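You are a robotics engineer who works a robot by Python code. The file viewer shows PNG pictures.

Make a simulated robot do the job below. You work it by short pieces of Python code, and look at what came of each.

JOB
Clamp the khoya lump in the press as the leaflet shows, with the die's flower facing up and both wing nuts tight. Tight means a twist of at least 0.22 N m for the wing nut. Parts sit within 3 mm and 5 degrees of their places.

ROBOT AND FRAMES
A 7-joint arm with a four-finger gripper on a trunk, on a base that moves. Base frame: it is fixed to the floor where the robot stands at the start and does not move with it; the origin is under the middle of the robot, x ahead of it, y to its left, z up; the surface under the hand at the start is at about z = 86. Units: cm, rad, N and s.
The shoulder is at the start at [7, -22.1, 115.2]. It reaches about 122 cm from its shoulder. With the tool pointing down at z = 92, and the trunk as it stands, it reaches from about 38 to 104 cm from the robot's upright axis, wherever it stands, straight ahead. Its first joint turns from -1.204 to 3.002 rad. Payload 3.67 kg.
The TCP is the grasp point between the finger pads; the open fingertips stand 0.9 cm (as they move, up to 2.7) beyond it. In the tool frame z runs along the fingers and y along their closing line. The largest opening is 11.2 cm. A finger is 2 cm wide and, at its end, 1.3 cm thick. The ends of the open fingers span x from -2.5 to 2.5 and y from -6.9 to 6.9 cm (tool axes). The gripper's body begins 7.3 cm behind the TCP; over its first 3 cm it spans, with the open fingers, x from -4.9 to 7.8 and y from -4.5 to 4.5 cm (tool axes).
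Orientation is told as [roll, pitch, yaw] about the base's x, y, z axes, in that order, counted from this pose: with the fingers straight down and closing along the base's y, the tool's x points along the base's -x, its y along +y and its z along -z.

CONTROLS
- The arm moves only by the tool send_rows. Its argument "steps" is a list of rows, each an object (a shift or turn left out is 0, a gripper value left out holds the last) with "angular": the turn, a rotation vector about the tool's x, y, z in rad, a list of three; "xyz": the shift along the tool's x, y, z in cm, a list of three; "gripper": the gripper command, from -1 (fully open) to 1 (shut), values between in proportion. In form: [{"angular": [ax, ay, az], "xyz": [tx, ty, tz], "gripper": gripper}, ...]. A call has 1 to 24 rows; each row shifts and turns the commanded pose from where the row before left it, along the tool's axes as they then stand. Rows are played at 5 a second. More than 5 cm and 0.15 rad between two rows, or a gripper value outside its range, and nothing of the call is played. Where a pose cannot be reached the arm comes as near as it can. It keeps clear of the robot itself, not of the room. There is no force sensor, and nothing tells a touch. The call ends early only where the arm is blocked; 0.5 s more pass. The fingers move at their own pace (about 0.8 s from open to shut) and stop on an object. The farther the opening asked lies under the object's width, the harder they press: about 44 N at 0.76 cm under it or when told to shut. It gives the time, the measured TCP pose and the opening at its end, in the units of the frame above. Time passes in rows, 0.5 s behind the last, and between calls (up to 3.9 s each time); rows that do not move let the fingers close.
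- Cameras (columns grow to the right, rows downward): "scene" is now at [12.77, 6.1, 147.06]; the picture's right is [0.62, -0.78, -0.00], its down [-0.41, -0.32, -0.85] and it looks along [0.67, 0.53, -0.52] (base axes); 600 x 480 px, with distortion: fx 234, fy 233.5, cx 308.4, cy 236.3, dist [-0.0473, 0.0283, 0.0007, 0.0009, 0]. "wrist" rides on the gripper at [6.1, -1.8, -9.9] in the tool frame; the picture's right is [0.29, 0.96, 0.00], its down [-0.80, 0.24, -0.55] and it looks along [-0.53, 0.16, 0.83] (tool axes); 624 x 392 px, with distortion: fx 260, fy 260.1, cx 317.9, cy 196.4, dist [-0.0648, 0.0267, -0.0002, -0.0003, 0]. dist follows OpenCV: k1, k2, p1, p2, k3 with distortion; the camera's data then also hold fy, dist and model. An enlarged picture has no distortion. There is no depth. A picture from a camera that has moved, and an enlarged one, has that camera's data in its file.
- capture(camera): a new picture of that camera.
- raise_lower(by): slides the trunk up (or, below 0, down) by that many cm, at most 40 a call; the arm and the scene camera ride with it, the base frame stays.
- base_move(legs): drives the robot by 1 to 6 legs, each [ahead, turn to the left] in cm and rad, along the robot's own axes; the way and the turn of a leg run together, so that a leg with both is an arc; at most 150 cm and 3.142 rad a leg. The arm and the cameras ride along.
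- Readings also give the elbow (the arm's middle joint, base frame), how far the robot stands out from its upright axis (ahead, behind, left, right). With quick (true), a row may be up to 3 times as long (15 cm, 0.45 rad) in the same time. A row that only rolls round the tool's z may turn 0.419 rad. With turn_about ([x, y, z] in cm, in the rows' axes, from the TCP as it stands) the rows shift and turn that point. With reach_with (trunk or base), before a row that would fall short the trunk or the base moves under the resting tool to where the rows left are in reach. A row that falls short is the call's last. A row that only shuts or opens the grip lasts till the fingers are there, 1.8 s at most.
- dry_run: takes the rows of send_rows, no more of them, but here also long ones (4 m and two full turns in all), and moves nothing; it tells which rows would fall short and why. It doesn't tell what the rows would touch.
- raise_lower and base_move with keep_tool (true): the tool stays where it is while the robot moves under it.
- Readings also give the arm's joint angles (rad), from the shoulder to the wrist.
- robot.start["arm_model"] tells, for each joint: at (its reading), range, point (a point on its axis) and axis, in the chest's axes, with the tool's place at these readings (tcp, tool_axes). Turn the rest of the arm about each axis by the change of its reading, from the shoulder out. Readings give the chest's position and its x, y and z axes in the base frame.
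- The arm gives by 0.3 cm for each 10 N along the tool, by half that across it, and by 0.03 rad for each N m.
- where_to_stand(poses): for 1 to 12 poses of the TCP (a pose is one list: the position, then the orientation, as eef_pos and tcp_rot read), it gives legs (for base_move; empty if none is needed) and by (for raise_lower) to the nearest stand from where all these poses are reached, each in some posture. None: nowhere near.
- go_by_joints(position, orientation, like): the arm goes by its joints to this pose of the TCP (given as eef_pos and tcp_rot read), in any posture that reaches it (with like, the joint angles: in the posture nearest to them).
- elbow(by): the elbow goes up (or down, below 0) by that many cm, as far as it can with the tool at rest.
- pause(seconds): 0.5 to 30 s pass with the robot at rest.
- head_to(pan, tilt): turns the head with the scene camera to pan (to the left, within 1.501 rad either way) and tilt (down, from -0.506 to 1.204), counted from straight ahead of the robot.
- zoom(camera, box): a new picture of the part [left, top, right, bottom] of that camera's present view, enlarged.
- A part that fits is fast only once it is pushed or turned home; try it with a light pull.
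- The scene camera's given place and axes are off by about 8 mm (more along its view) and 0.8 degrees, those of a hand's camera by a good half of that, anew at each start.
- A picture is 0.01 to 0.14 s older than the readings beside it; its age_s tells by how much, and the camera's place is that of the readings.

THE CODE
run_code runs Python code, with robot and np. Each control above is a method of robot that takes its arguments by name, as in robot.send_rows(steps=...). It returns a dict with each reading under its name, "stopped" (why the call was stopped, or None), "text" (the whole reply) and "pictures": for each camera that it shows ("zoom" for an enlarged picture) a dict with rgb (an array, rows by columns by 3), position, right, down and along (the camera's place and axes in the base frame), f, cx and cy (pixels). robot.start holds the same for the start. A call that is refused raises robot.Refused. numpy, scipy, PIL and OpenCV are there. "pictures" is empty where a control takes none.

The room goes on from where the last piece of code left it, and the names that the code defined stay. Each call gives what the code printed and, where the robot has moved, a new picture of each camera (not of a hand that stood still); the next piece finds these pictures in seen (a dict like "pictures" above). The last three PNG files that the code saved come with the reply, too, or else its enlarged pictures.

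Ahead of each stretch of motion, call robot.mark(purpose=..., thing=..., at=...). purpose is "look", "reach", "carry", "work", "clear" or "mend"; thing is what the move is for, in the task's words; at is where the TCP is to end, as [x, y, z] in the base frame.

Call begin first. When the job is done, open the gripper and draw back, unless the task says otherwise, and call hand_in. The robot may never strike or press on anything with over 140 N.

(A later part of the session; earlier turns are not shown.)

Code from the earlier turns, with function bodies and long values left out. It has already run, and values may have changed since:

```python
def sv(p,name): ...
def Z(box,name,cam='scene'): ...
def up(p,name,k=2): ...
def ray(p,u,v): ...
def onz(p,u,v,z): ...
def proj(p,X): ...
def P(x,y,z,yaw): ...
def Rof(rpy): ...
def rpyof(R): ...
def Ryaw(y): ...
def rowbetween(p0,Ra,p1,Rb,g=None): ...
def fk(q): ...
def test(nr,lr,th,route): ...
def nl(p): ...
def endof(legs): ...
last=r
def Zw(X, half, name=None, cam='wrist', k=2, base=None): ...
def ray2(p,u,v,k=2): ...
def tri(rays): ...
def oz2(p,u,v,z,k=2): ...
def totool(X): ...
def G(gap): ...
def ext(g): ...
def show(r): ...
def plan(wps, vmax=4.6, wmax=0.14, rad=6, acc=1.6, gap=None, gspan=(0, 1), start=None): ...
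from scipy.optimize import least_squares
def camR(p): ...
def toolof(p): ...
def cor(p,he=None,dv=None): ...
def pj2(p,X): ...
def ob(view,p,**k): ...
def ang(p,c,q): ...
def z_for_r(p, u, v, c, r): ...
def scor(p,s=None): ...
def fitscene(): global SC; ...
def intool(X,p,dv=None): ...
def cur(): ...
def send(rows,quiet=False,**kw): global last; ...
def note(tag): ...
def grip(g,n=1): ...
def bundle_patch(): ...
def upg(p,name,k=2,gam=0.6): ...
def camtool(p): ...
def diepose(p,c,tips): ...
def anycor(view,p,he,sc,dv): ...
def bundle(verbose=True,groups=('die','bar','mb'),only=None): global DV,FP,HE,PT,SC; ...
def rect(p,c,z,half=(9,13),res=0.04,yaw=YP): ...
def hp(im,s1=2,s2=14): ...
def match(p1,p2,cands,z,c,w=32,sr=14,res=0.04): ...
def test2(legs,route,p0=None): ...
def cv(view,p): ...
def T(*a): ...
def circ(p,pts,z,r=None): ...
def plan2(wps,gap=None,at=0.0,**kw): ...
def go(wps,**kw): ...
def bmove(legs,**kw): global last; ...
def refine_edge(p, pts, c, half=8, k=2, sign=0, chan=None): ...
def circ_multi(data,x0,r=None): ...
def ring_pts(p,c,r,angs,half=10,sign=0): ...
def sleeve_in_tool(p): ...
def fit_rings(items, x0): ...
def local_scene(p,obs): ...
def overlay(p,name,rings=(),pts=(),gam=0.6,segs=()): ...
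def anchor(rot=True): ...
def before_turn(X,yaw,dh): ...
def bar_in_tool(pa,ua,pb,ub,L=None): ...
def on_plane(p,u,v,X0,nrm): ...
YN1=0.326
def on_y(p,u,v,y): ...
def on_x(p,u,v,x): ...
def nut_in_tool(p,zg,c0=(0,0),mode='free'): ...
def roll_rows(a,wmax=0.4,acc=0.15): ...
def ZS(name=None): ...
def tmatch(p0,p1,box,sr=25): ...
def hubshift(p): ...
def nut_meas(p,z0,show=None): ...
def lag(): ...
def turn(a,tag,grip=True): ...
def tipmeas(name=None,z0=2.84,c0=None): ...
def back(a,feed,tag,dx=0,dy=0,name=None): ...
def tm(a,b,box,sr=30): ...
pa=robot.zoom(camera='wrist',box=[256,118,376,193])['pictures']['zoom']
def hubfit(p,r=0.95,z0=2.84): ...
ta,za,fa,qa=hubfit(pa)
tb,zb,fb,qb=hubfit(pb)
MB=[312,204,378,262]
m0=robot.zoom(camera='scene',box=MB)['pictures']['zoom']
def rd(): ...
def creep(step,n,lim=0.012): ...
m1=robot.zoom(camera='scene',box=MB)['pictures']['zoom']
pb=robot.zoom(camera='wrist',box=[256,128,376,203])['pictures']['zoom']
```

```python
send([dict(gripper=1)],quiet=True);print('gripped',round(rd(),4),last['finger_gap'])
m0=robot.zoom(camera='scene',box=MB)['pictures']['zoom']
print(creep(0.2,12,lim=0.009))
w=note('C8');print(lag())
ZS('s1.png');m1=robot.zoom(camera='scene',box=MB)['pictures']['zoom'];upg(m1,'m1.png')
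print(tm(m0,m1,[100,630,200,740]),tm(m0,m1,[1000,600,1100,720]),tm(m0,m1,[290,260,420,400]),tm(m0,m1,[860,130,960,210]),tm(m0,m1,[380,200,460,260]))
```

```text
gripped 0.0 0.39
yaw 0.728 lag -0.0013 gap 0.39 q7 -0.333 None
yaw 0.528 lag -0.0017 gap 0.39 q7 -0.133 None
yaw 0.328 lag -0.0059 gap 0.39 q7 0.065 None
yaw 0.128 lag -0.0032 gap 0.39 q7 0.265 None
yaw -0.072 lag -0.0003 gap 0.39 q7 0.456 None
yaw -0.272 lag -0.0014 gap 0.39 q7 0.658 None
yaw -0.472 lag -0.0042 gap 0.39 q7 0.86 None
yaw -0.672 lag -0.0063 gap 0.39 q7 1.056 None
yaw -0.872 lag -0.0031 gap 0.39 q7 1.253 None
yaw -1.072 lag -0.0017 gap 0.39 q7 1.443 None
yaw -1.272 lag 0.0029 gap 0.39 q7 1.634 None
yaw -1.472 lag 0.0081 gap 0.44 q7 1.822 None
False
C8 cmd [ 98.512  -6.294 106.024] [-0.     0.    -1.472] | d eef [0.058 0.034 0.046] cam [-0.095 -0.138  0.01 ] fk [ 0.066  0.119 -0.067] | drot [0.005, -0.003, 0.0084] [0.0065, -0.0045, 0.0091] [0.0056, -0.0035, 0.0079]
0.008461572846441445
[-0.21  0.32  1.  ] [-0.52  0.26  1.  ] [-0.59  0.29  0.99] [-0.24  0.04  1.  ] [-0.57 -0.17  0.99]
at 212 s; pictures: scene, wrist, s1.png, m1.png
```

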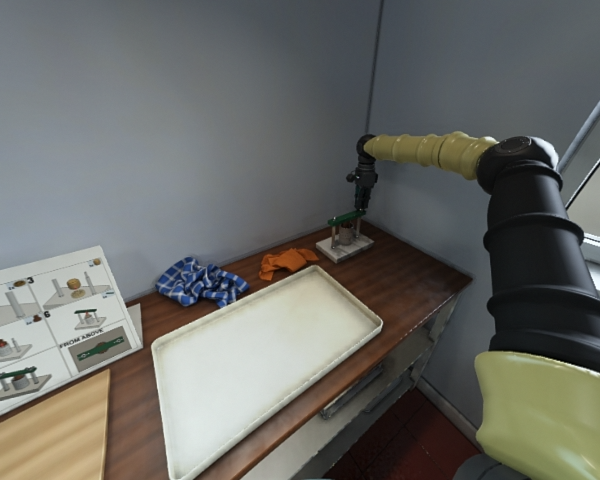

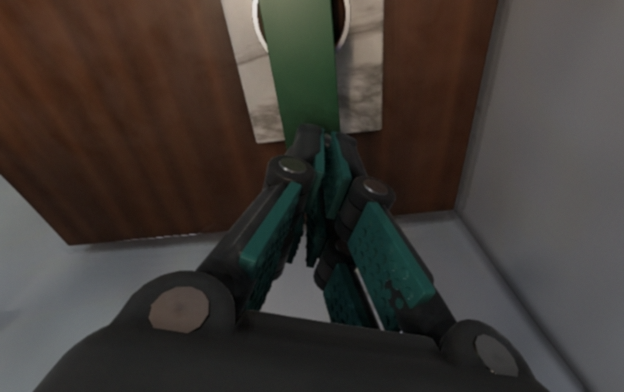

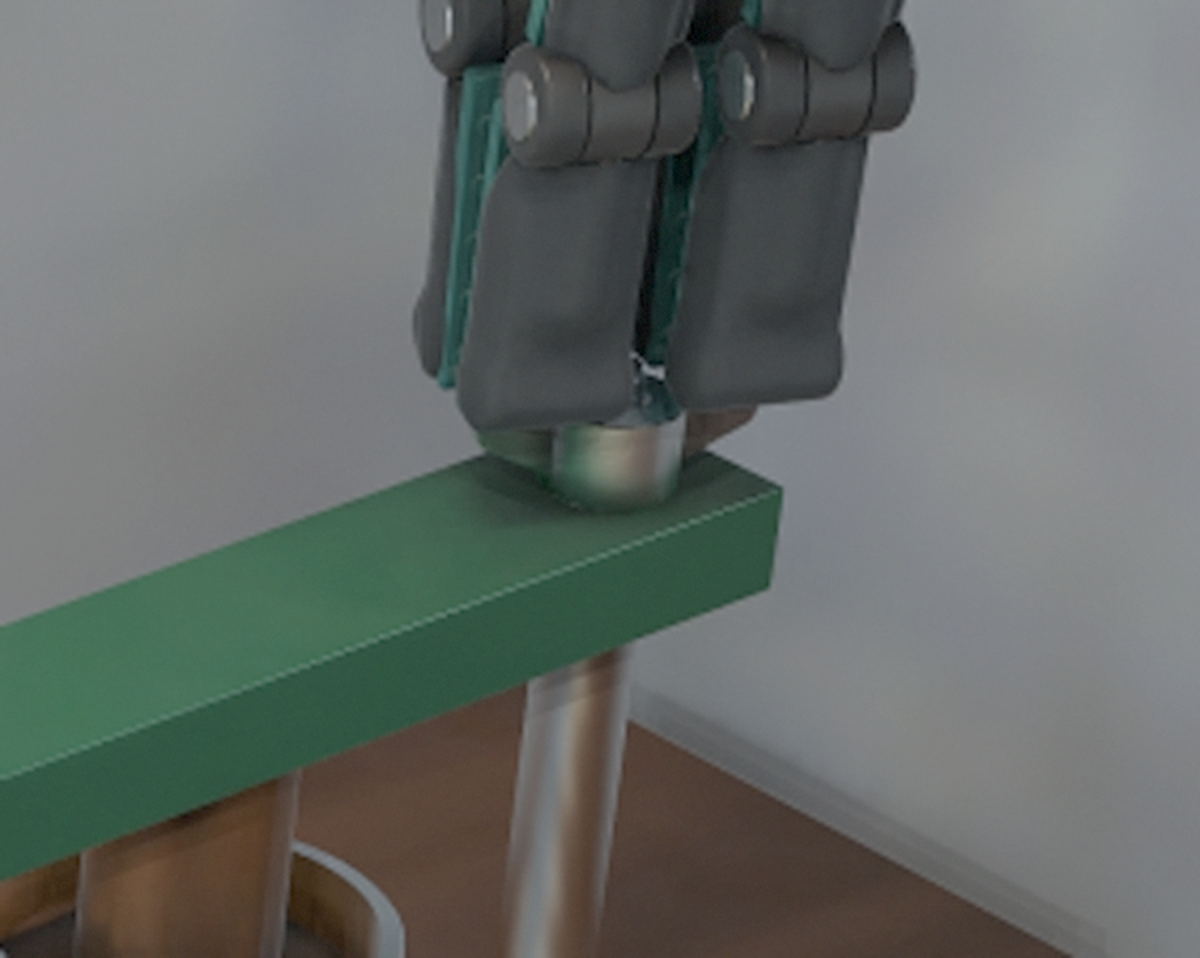

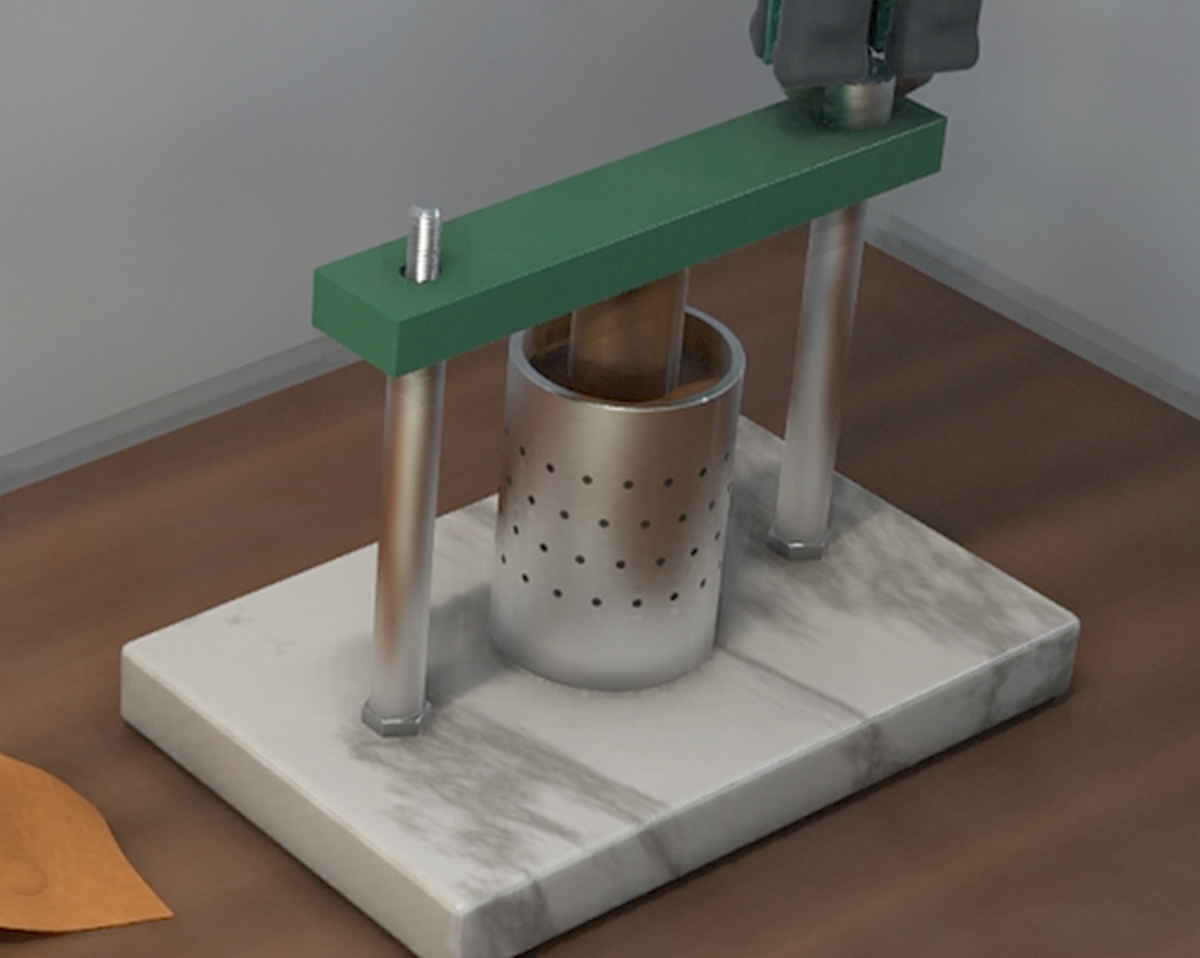

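```python
creep(0.08,1)
w=note('C9');print(lag())
m1=robot.zoom(camera='scene',box=MB)['pictures']['zoom']
print(tm(m0,m1,[100,630,200,740]),tm(m0,m1,[1000,600,1100,720]),tm(m0,m1,[290,260,420,400]),tm(m0,m1,[860,130,960,210]),tm(m0,m1,[380,200,460,260]))
ZS('s1.png');p=Z([270,100,390,215],'wz.png','wrist')
```

```text
yaw -1.552 lag 0.0172 gap 0.44 q7 1.895 None
C9 cmd [ 98.512  -6.294 106.024] [-0.     0.    -1.552] | d eef [0.058 0.034 0.046] cam [ 0.009 -0.118 -0.028] fk [ 0.095  0.098 -0.088] | drot [0.004, -0.001, 0.0184] [0.0075, -0.0013, 0.0148] [0.007, -0.0003, 0.0161]
0.01642218956723222
[-1.49 -1.99  1.  ] [-0.56 -2.49  1.  ] [-1.63 -2.56  1.  ] [-1.42 -2.37  0.99] [-1.68 -2.32  0.99]
at 213 s; pictures: scene, wrist, s1.png, wz.png
```

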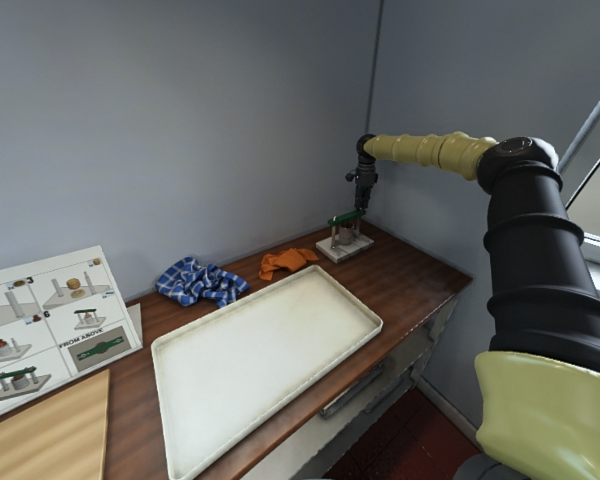

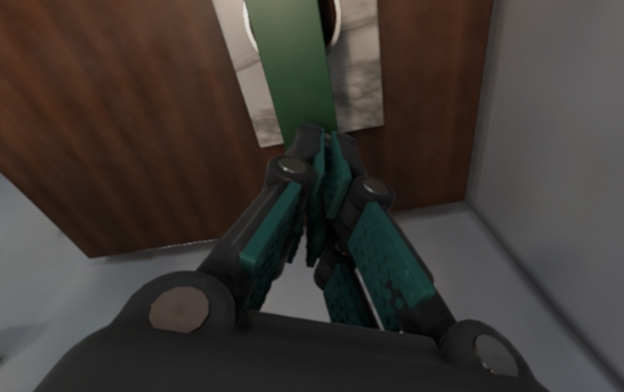

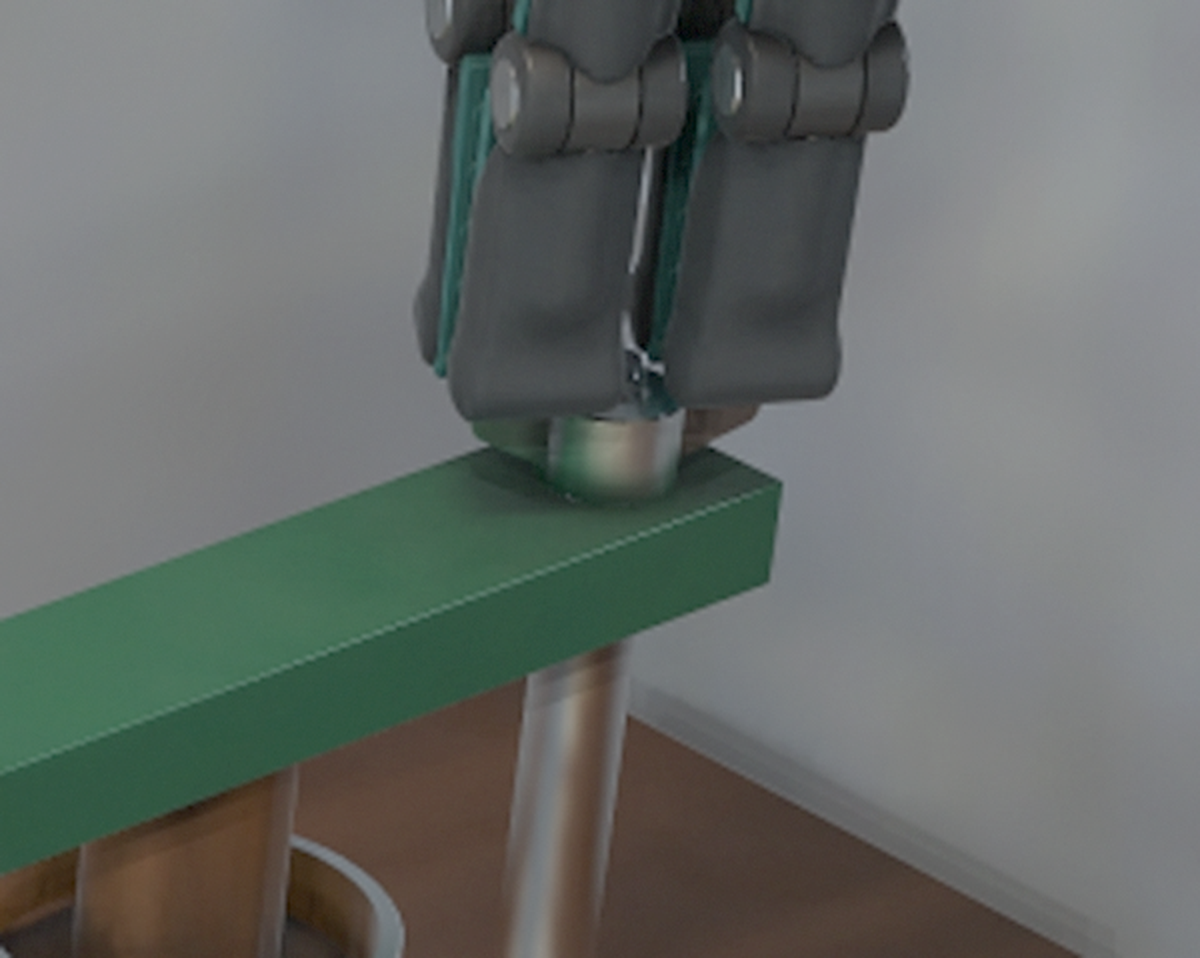

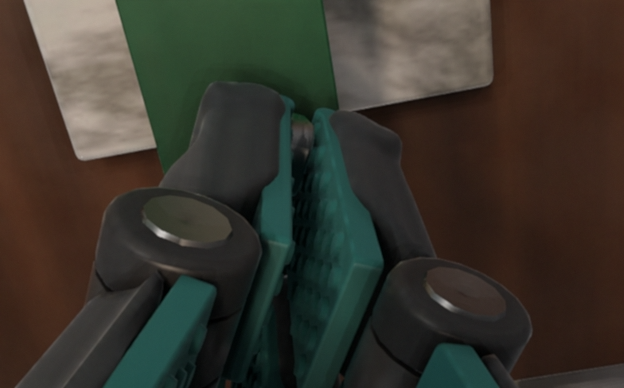

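```python
print(last['robot x, y, heading'],last['joint angles'],last['chest position'])
w1=before_turn([16,82,104],YN1,0.6);print(w1,YN1)
```

```text
[-2.46, 23.74, 0.28] [2.131, 0.796, 0.747, 1.068, -1.044, -1.424, 1.895] [-2.69, 23.79, 115.03]
(np.float64(45.67176595122743), np.float64(61.40075286576551), 104, -0.27399999999999997) 0.326
at 213 s; pictures: none, as the robot has not moved
```

```python
rb=np.array(last['robot x, y, heading'])
route=[(98.5,-6.3,110.5,-1.5),(85,10,110.5,-1.0),(45,61,106,-0.2),(24.4,102.85,96,YN1),(24.4,102.85,91.1,YN1)]
print(test2([[0,0]],route))
route2=[(16,82,104,YN1),(24.4,102.85,96,YN1),(24.4,102.85,91.1,YN1)]
for dh in (0.3,0.6): print(dh,test2([[0,dh]],route2))
```

```text
would fall short: row 4, 5 (row 4: joint 2 at its end (1 is at the shoulder); short by 19.0 cm and 0.209 rad; no clear posture reaches the last pose from here; with reach_with the robot looks for a place from which the rows are in reach)
0.3 would fall short: row 2, 3 (row 2: joint 2 at its end (1 is at the shoulder); short by 4.2 cm and 0.0 rad; no clear posture reaches the last pose from here; it does with the tool turned by [0.175, 0.192, 0.0] rad about the base axes; with reach_with the robot looks for a place from which the rows are in reach)
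0.6 every row is in reach
at 213 s; pictures: scene, wrist
```

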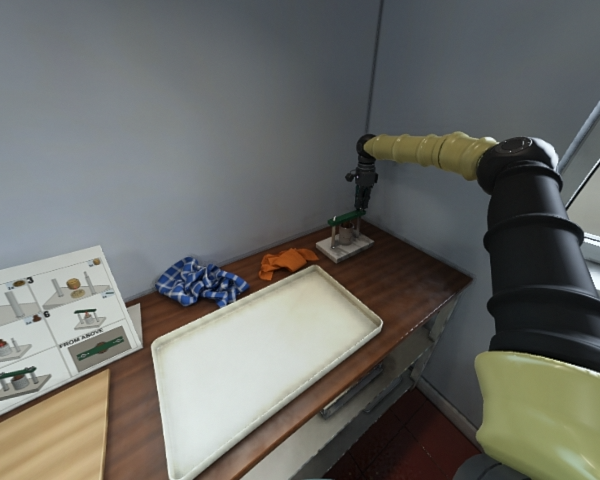

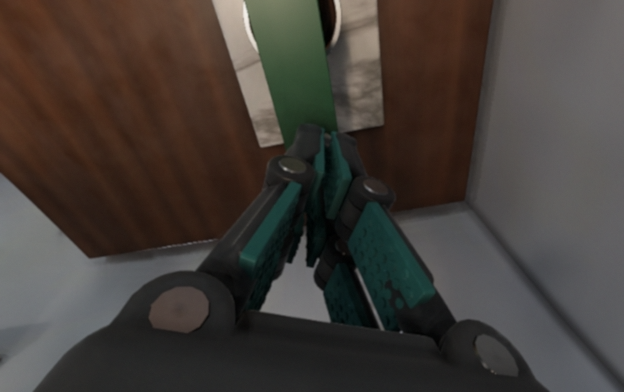

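```python
robot.mark(purpose='clear',thing='first wing nut',at=[98.5,-6.3,110.5])
send([dict(gripper=G(3.2))],quiet=True)
pn=robot.zoom(camera='wrist',box=[255,105,375,215])['pictures']['zoom'];upg(pn,'n.png');print(rd())
robot.mark(purpose='reach',thing='second wing nut',at=[24.4,102.85,91.1])
c,e=cur()
go([(c[0],c[1],111.5,e[2]),(85,10,111,-1.15),w1],rad=3.5)
if not last['stopped']:
    bmove([[0,0.6]]);note('atboard');anchor();print(cur())
```

```text
-0.0018063720089257496
22 rows
t 219.0 pos [45.91, 61.68, 104.04] rot [0.002, -0.003, -0.28] gap 3.21 q [2.173, 0.059, 1.183, 1.794, -1.014, -1.161, 2.059] elbow [52.13, 16.82, 143.82] trunk [-60.0, 24.0] stopped None
t 221.2 pos [15.97, 82.5, 104.15] rot [0.005, -0.005, 0.33] gap 3.21 q [2.173, 0.059, 1.183, 1.794, -1.012, -1.159, 2.053] elbow [46.13, 49.33, 143.56] trunk [-60.0, 24.0] stopped None
[-3.05, 23.75, 0.887] [[0.6317, 0.7752, -0.0002], [-0.7752, 0.6317, 0.0005], [0.0005, -0.0002, 1.0]]
atboard cmd [ 15.002  82.138 104.   ] [-0.     0.     0.333] | d eef [0.968 0.362 0.15 ] cam [0.79 0.37 0.16] fk [ 0.997  0.353 -0.01 ] | drot [0.005, -0.005, -0.003] [0.0043, -0.0028, -0.0032] [0.0032, -0.0025, -0.0036]
(array([ 15.92 ,  82.499, 104.1  ]), array([ 0.004, -0.003,  0.33 ]))
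at 221 s; pictures: scene, wrist, n.png
```

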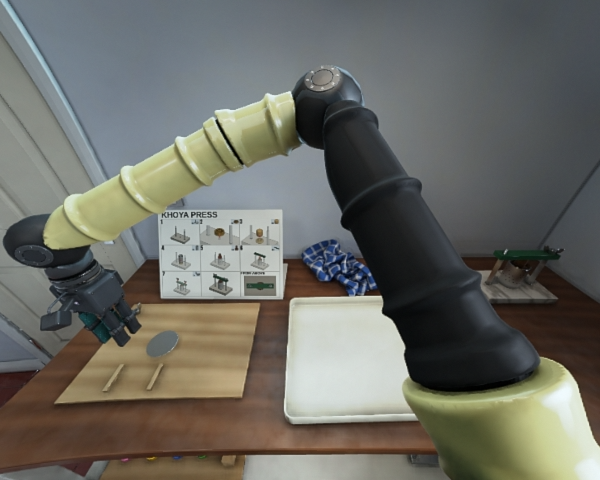

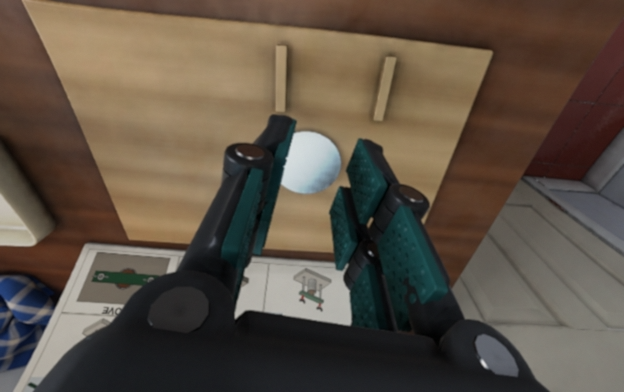

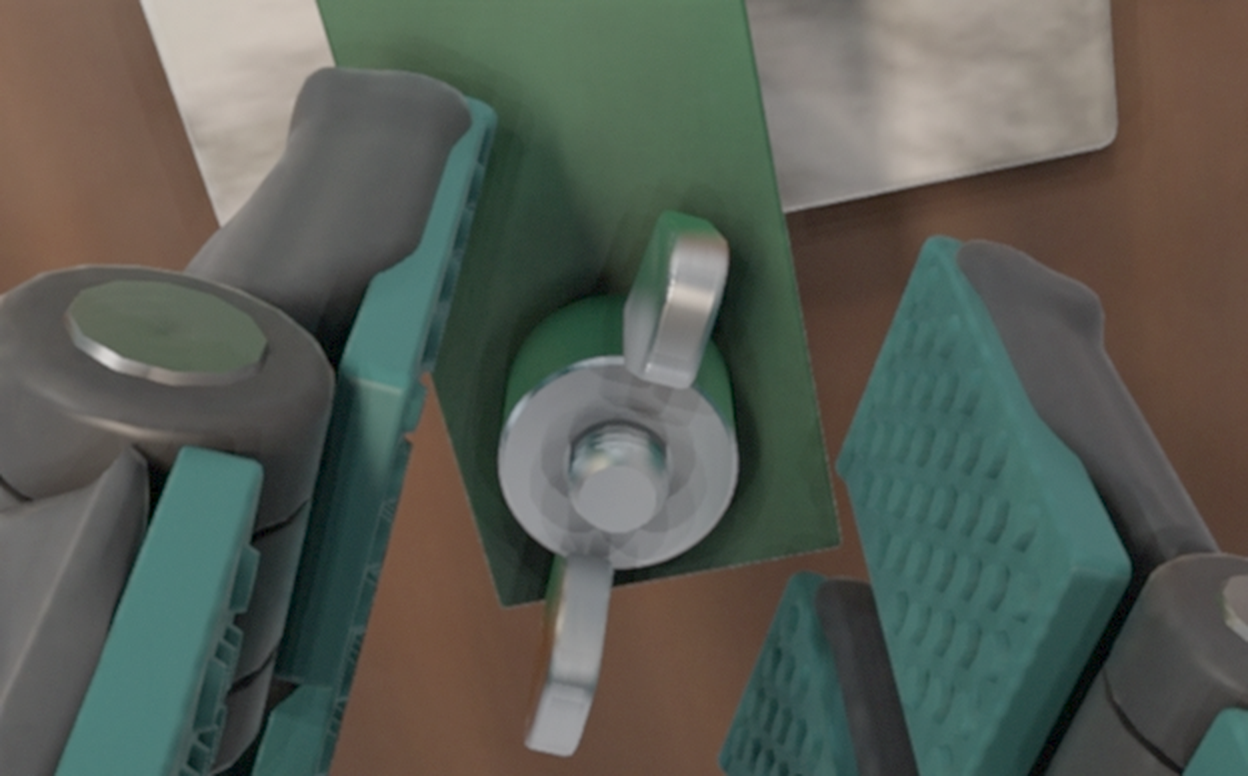

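```python
p=Z([155,205,290,302],'leaf.png');upg(p,'leaf.png')
p=Z([60,290,200,400],'board.png');upg(p,'board.png')
```

```text
at 221 s; pictures: leaf.png, board.png
```

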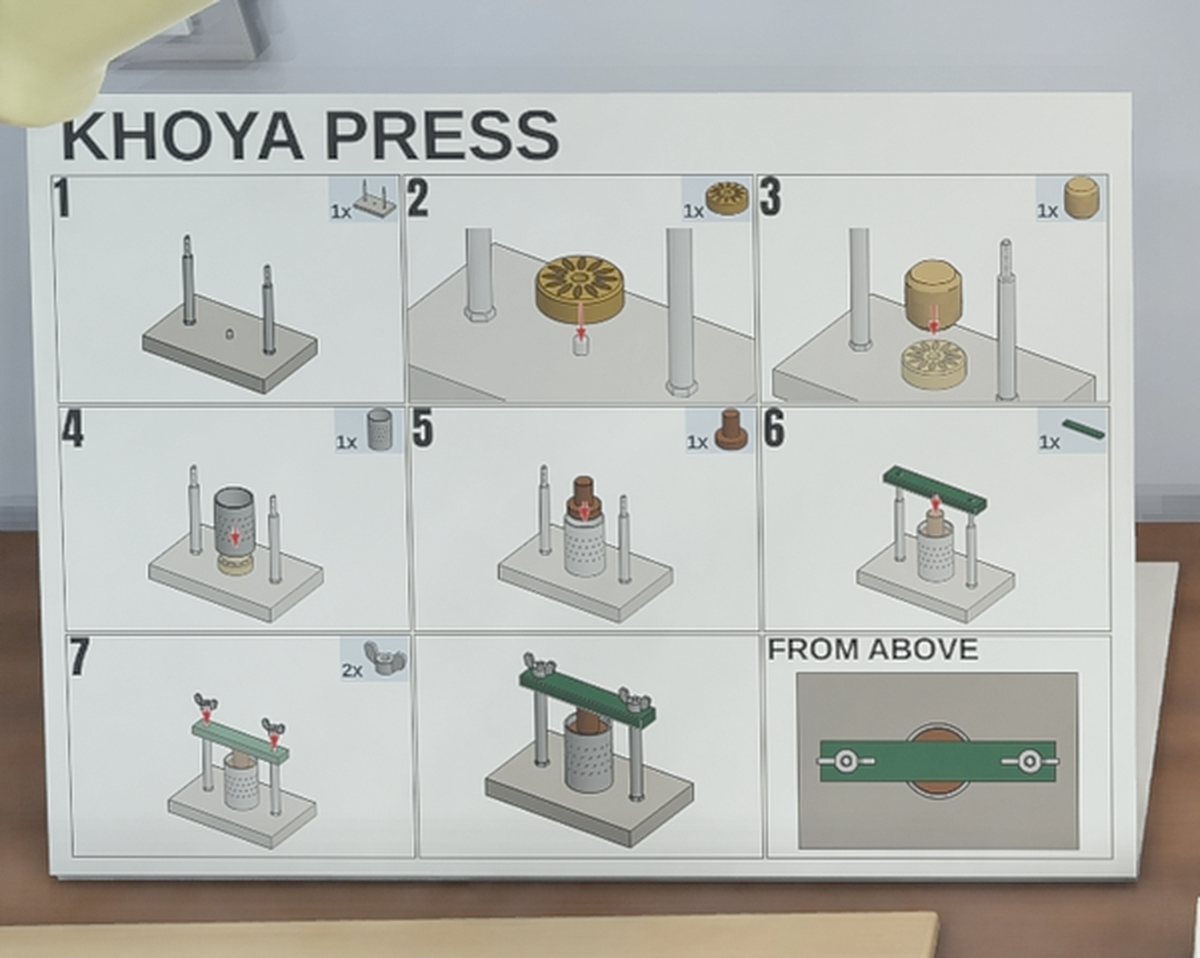

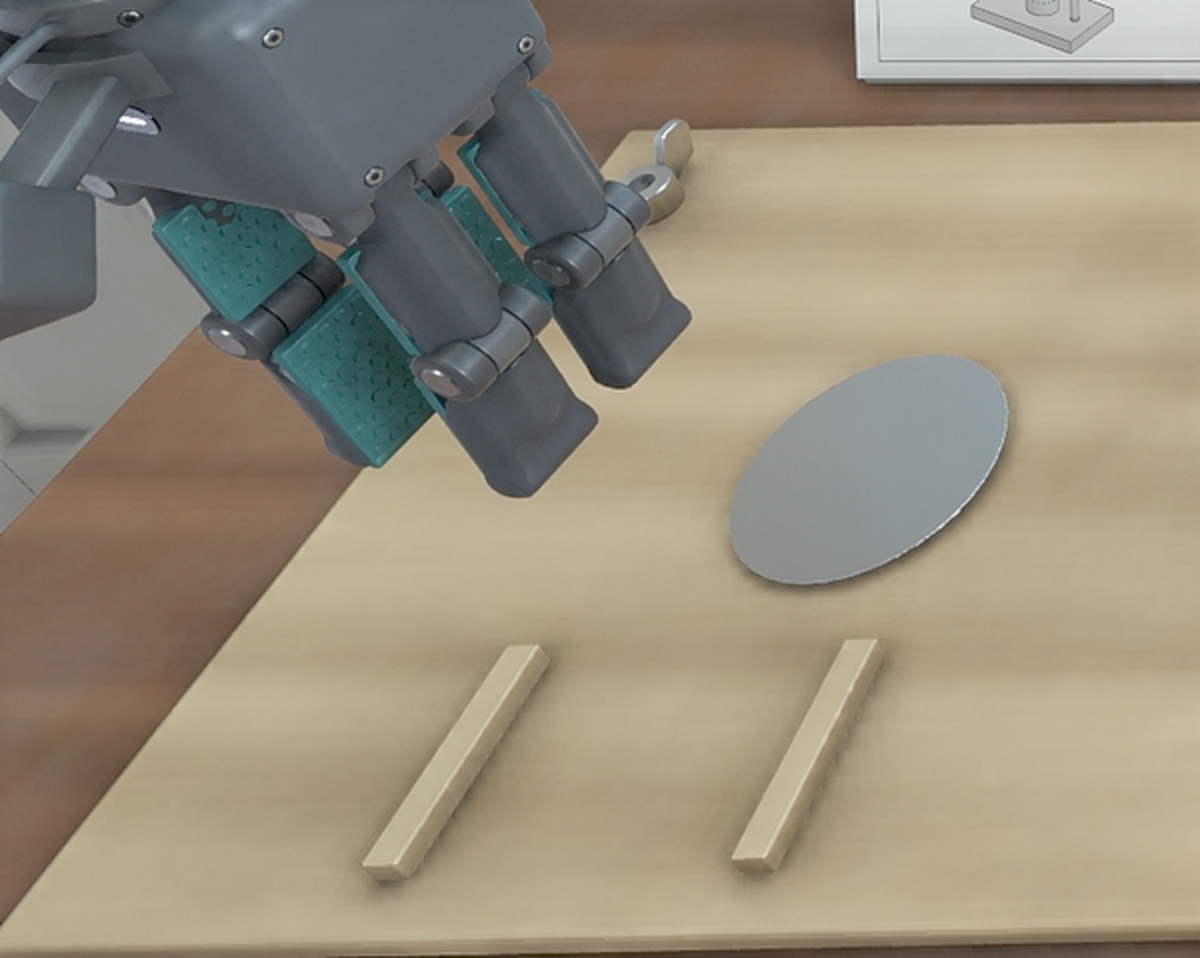

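```python
pl=robot.zoom(camera='scene',box=[155,205,290,302])['pictures']['zoom']
print(oz2(pl,50,878,86),oz2(pl,1138,880,86))
pbd=robot.zoom(camera='scene',box=[60,290,200,400])['pictures']['zoom'];print(oz2(pbd,650,182,88.3))
w=robot.capture(camera='wrist')['pictures']['wrist']
print(oz2(cor(w),2*85,2*245,86),pj2(cor(w),np.array([PT['n1']])))
rows=plan2([(23.2,100,98.5,YN1),(24.40,102.85,96,YN1)],rad=4);print(len(rows),robot.dry_run(steps=rows)['text'])
```

```text
[ 33.373 104.805  86.   ] [53.994 67.243 86.   ]
[ 25.724 104.13   88.3  ]
[53.221 65.887 86.   ] [[796.761 490.679]]
8 every row is in reach
at 221 s; pictures: scene, wrist, 483_zoom.png, 484_zoom.png
```

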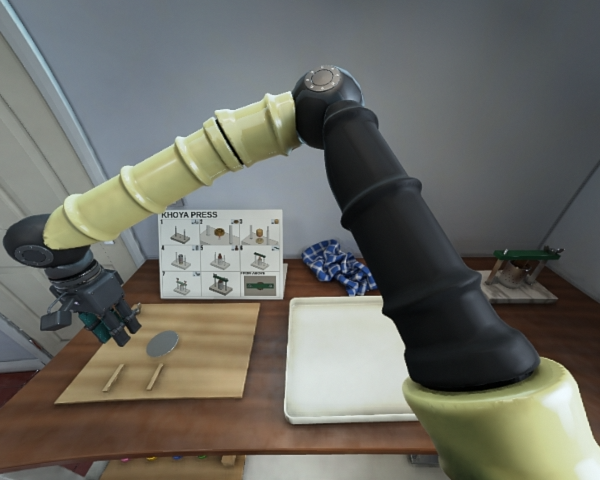

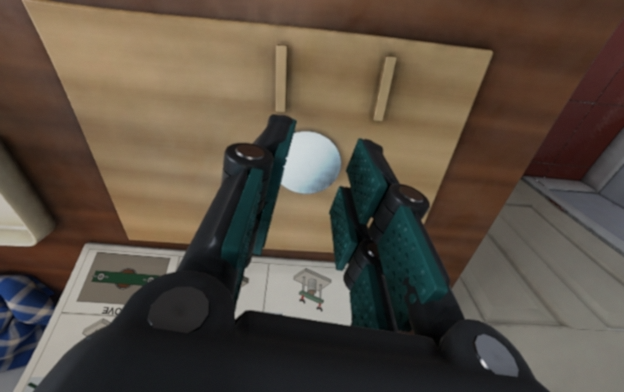

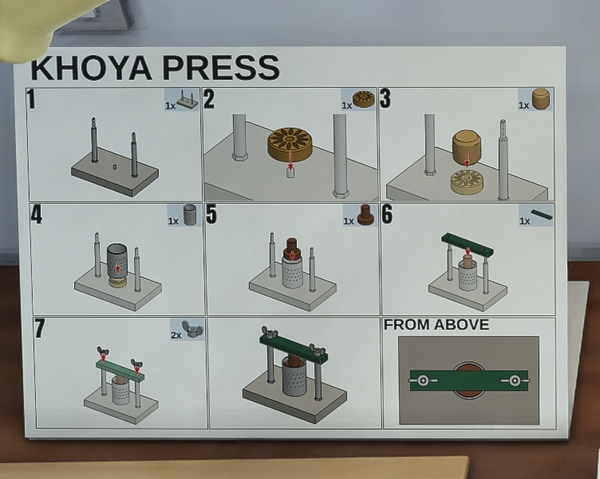

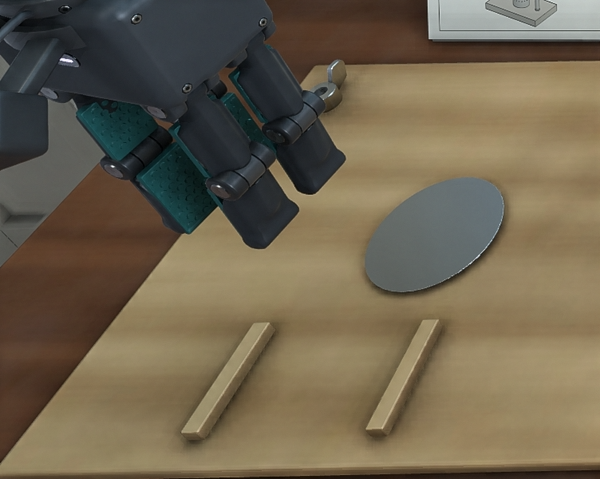

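```python
send(rows);w=note('overn1')
p=robot.zoom(camera='wrist',box=[265,95,365,185])['pictures']['zoom'];upg(p,'wz.png')
pt,Rt=toolof(w);print(pt)
z0=cur()[0][2]-88.31
print(nut_meas(p,z0)[:2],z0)
```

```text
t 223.3 pos [24.3, 102.86, 96.13] rot [0.005, -0.003, 0.33] gap 3.21 q [1.913, -0.141, 1.098, 1.154, -1.028, -1.267, 1.682] elbow [41.27, 59.34, 130.7] trunk [-60.0, 24.0] stopped None
overn1 cmd [ 24.4  102.85  96.  ] [0.    0.    0.326] | d eef [-0.1   0.01  0.13] cam [ 0.066 -0.059  0.118] fk [-0.052  0.066  0.101] | drot [0.005, -0.003, 0.004] [0.0052, -0.0023, 0.0031] [0.0032, -0.001, 0.0061]
[ 24.466 102.791  96.118]
(array([ 0.066, -0.043,  0.933]), np.float64(0.004963408479784048)) 7.689999999999998
at 223 s; pictures: scene, wrist, wz.png
```

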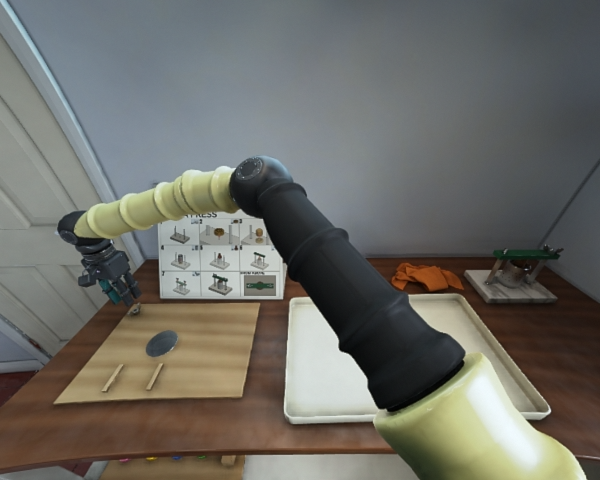

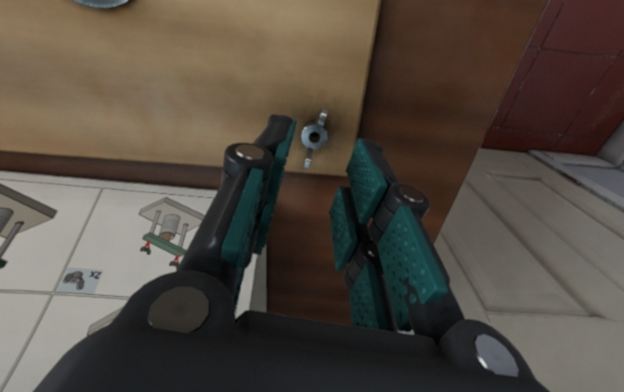

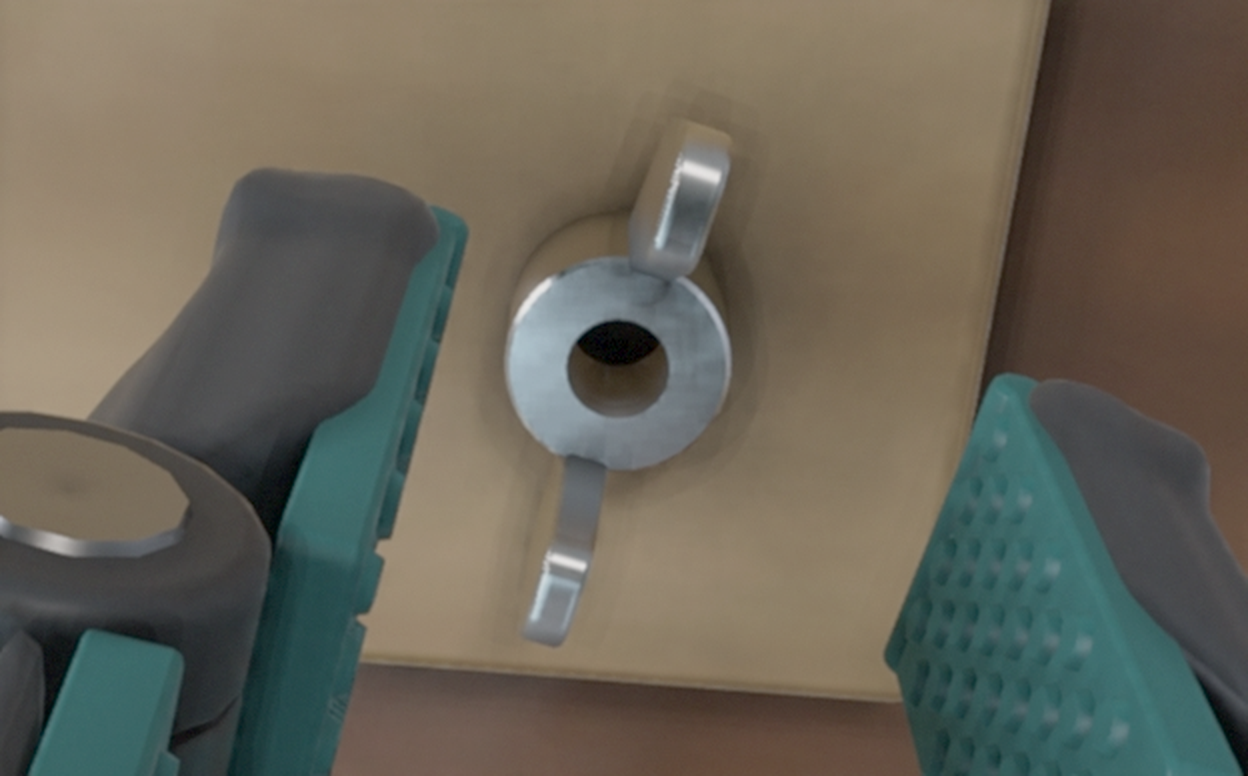

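```python
q=camtool(p);a=oz2(q,702,168,7.8-1.07);b=oz2(q,560,580,7.8-1.07);print(a,b,np.arctan2(*(a-b)[1::-1]))
go([(24.40,102.85,91.15,YN1)],vmax=2.0,acc=0.8);w=note('atn1')
p=robot.zoom(camera='wrist',box=[255,105,375,215])['pictures']['zoom'];upg(p,'wz.png')
print(nut_meas(p,2.84)[:2],nut_meas(pn,2.84)[:2])
```

```text
[2.073 0.031 6.73 ] [-1.508 -0.083  6.73 ] 0.0316997543739074
5 rows
t 224.6 pos [24.48, 102.9, 91.18] rot [0.005, -0.003, 0.33] gap 3.21 q [1.864, -0.152, 1.065, 1.154, -1.056, -1.215, 1.693] elbow [41.36, 60.48, 128.54] trunk [-60.0, 24.0] stopped None
atn1 cmd [ 24.4  102.85  91.15] [0.    0.    0.326] | d eef [0.08 0.05 0.03] cam [-0.082  0.05   0.009] fk [-0.068  0.135  0.083] | drot [0.005, -0.003, 0.004] [0.0054, -0.0024, 0.0025] [0.0052, -0.0018, 0.0043]
(array([ 0.118, -0.06 ,  0.931]), np.float64(0.007239112383745527)) (array([-0.046, -0.01 ,  0.949]), np.float64(0.0021729316514032537))
at 225 s; pictures: scene, wrist, wz.png
```

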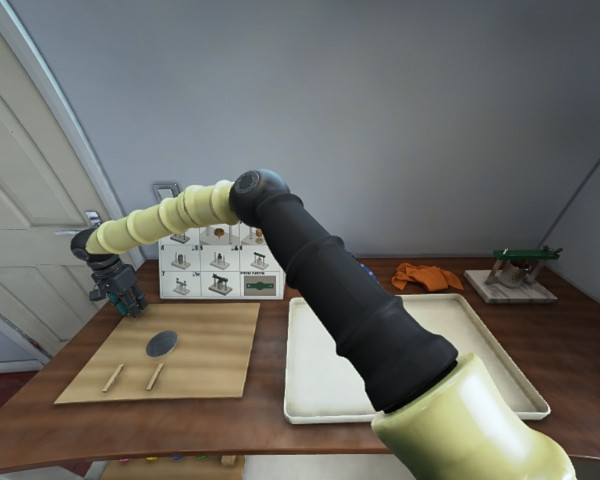

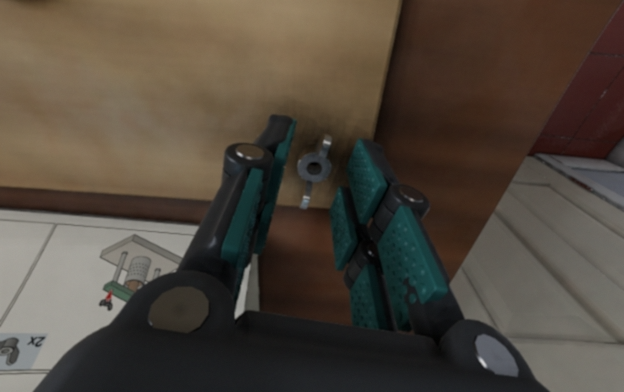

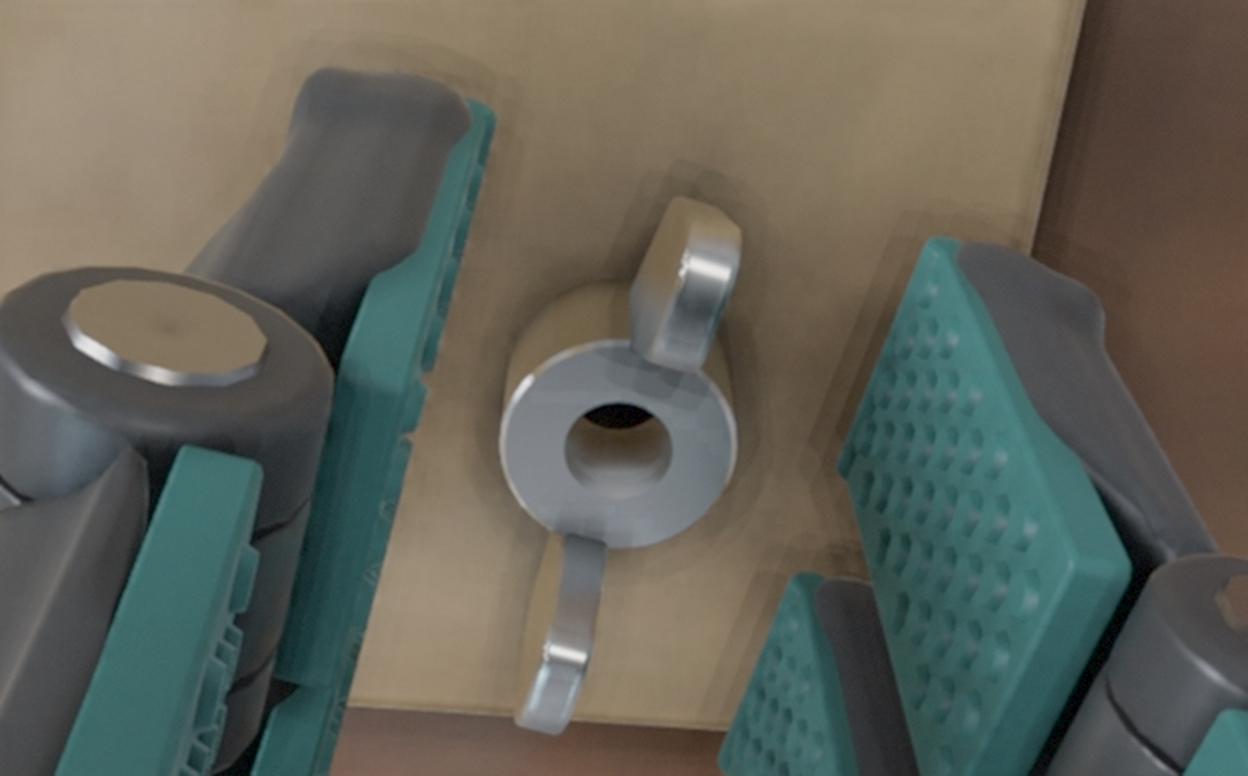

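```python
send([dict(xyz=[0.03,-0.02,0.1],angular=[0,0,0.015],gripper=G(1.2)),dict(gripper=1),dict()]);note('grip n1')
p=robot.zoom(camera='wrist',box=[270,100,390,215])['pictures']['zoom'];upg(p,'wz.png')
ps=robot.zoom(camera='scene',box=[120,296,150,322])['pictures']['zoom'];upg(ps,'sz.png')
```

```text
t 225.5 pos [24.35, 102.93, 91.11] rot [0.005, -0.001, 0.313] gap 0.44 q [1.866, -0.152, 1.061, 1.155, -1.052, -1.213, 1.71] elbow [41.54, 60.33, 128.05] trunk [-60.0, 24.0] stopped None
grip n1 cmd [ 24.378 102.821  91.05 ] [0.    0.    0.311] | d eef [-0.028  0.109  0.06 ] cam [-0.078  0.069  0.086] fk [0.031 0.127 0.151] | drot [0.005, -0.001, 0.002] [0.0063, -0.0016, 0.0011] [0.0045, -0.0018, 0.0007]
at 226 s; pictures: scene, wrist, wz.png, sz.png
```

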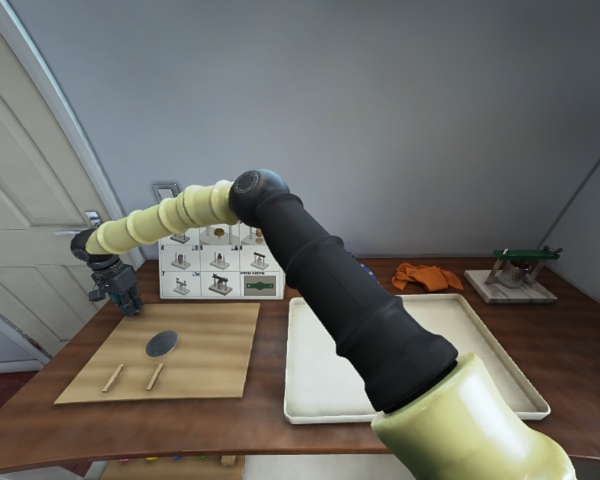

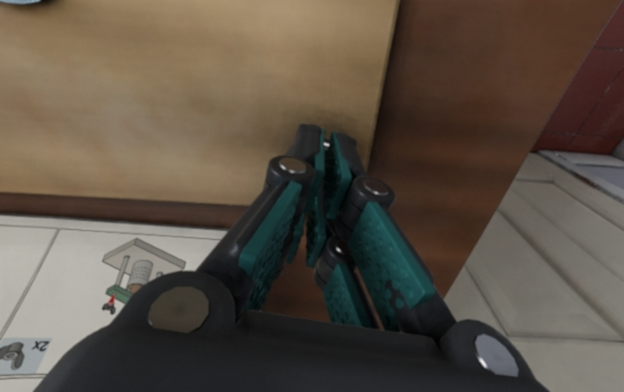

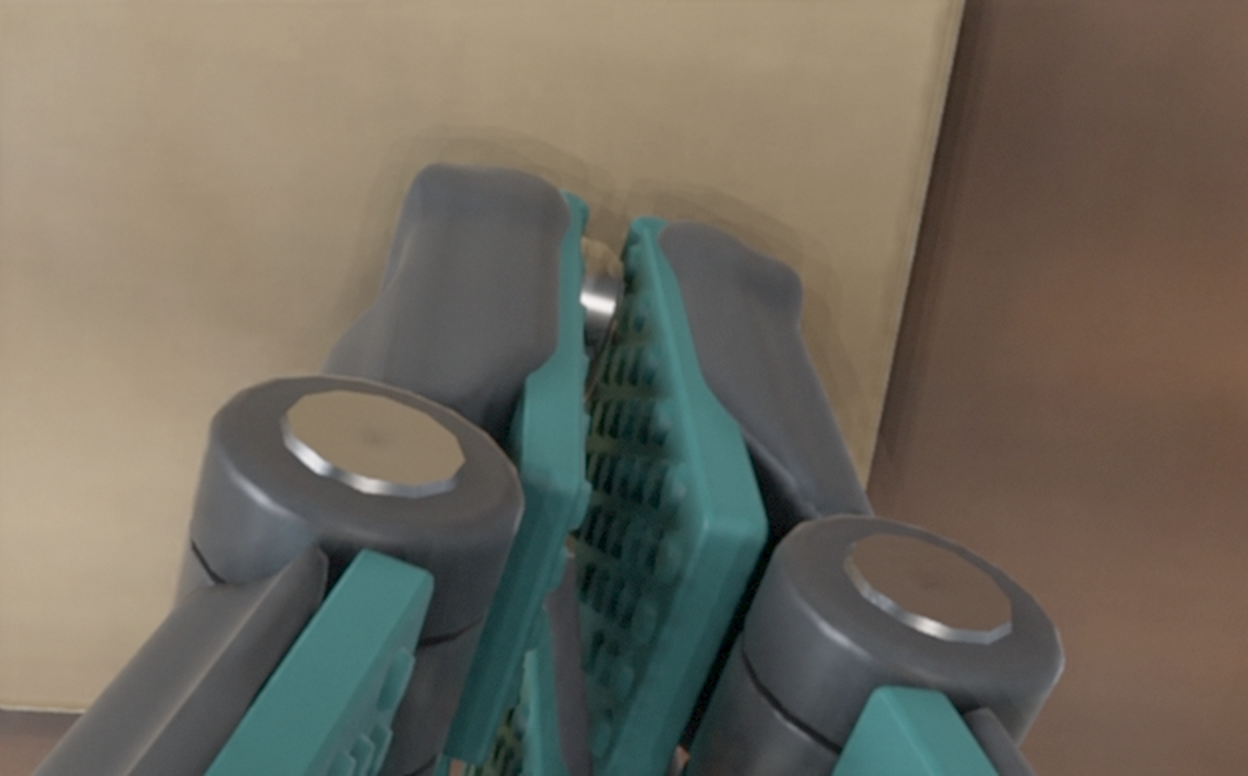

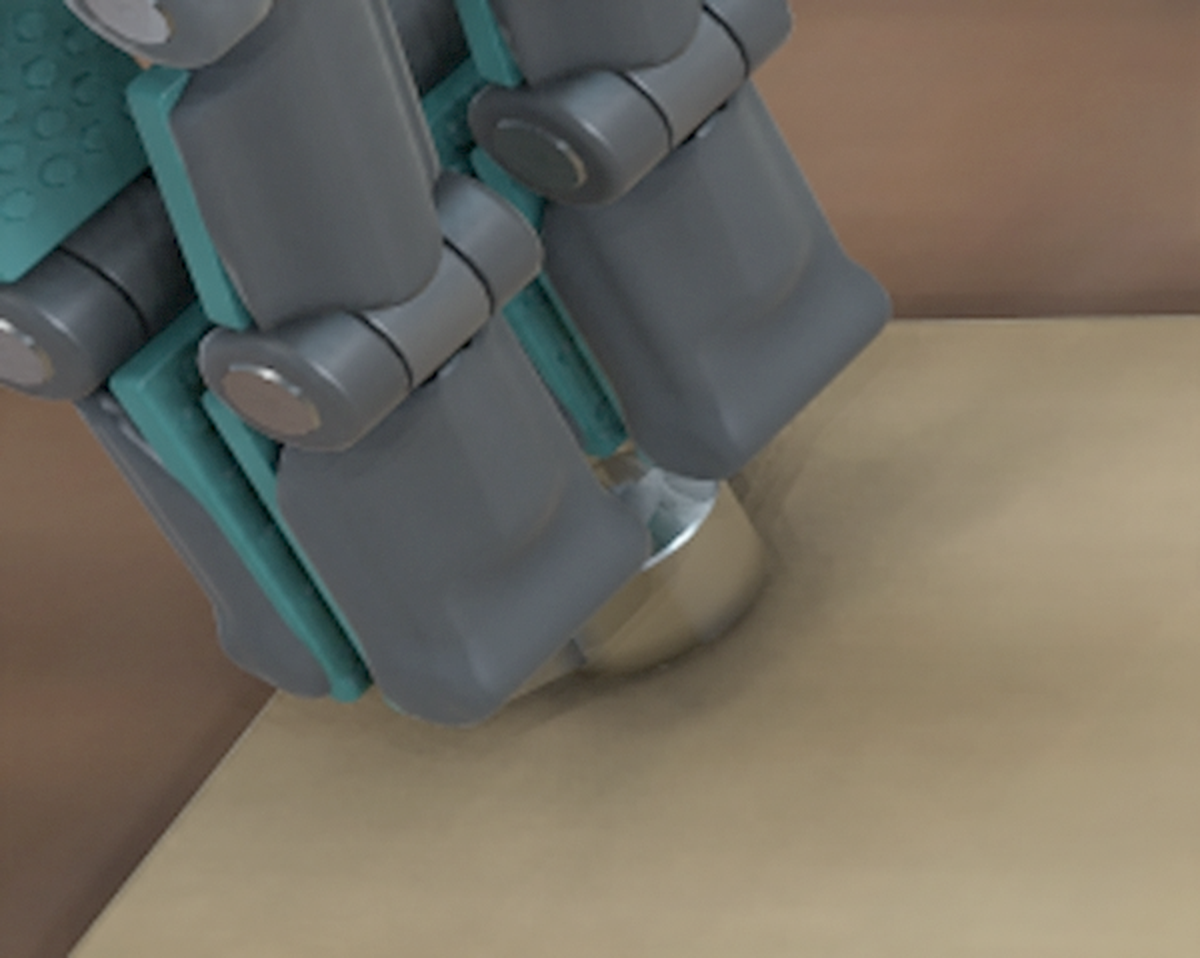

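```python
ST1=PT['st1']
robot.mark(purpose='carry',thing='second wing nut',at=[float(ST1[0]),float(ST1[1]),106.4])
c,e=cur()
go([(c[0],c[1],98,0.40),(16,82,108,1.2)],rad=4)
print(last['finger_gap'])
p1=robot.zoom(camera='wrist',box=[270,100,390,215])['pictures']['zoom'];print(tm(p,p1,[570,230,630,340],sr=8))
if not last['stopped'] and last['finger_gap']>0.3:
    bmove([[0,-0.6]]);note('back');anchor()
    go([(ST1[0],ST1[1],115,2.086)]);w=note('hover1')
    p2=robot.zoom(camera='wrist',box=[262,62,382,137])['pictures']['zoom'];upg(p2,'wz.png')
    upg(w,'w.png')
```

```text
9 rows
t 227.8 pos [16.12, 82.14, 108.08] rot [0.004, -0.003, 1.196] gap 0.44 q [2.101, 0.113, 1.326, 1.784, -1.079, -1.311, 1.229] elbow [49.2, 49.04, 141.02] trunk [-60.0, 24.0] stopped None
0.44
Traceback (most recent call last):
  File "code103", line 6, in <module>
    p1=robot.zoom(camera='wrist',box=[270,100,390,215])['pictures']['zoom'];print(tm(p,p1,[570,230,630,340],sr=8))
                                                                                  ~~^^^^^^^^^^^^^^^^^^^^^^^^^^^^^
  File "code88", line 9, in tm
    return np.round([2*(i+X0-x0+sub(*m[j,i-1:i+2])),2*(j+Y0-y0+sub(*m[j-1:j+2,i])),m.max()],2)
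                                ~~~^^^^^^^^^^^^^^^
TypeError: tm.<locals>.<lambda>() missing 3 required positional arguments: 'l', 'c', and 'r'
at 228 s; pictures: scene, wrist, 502_zoom.png
```

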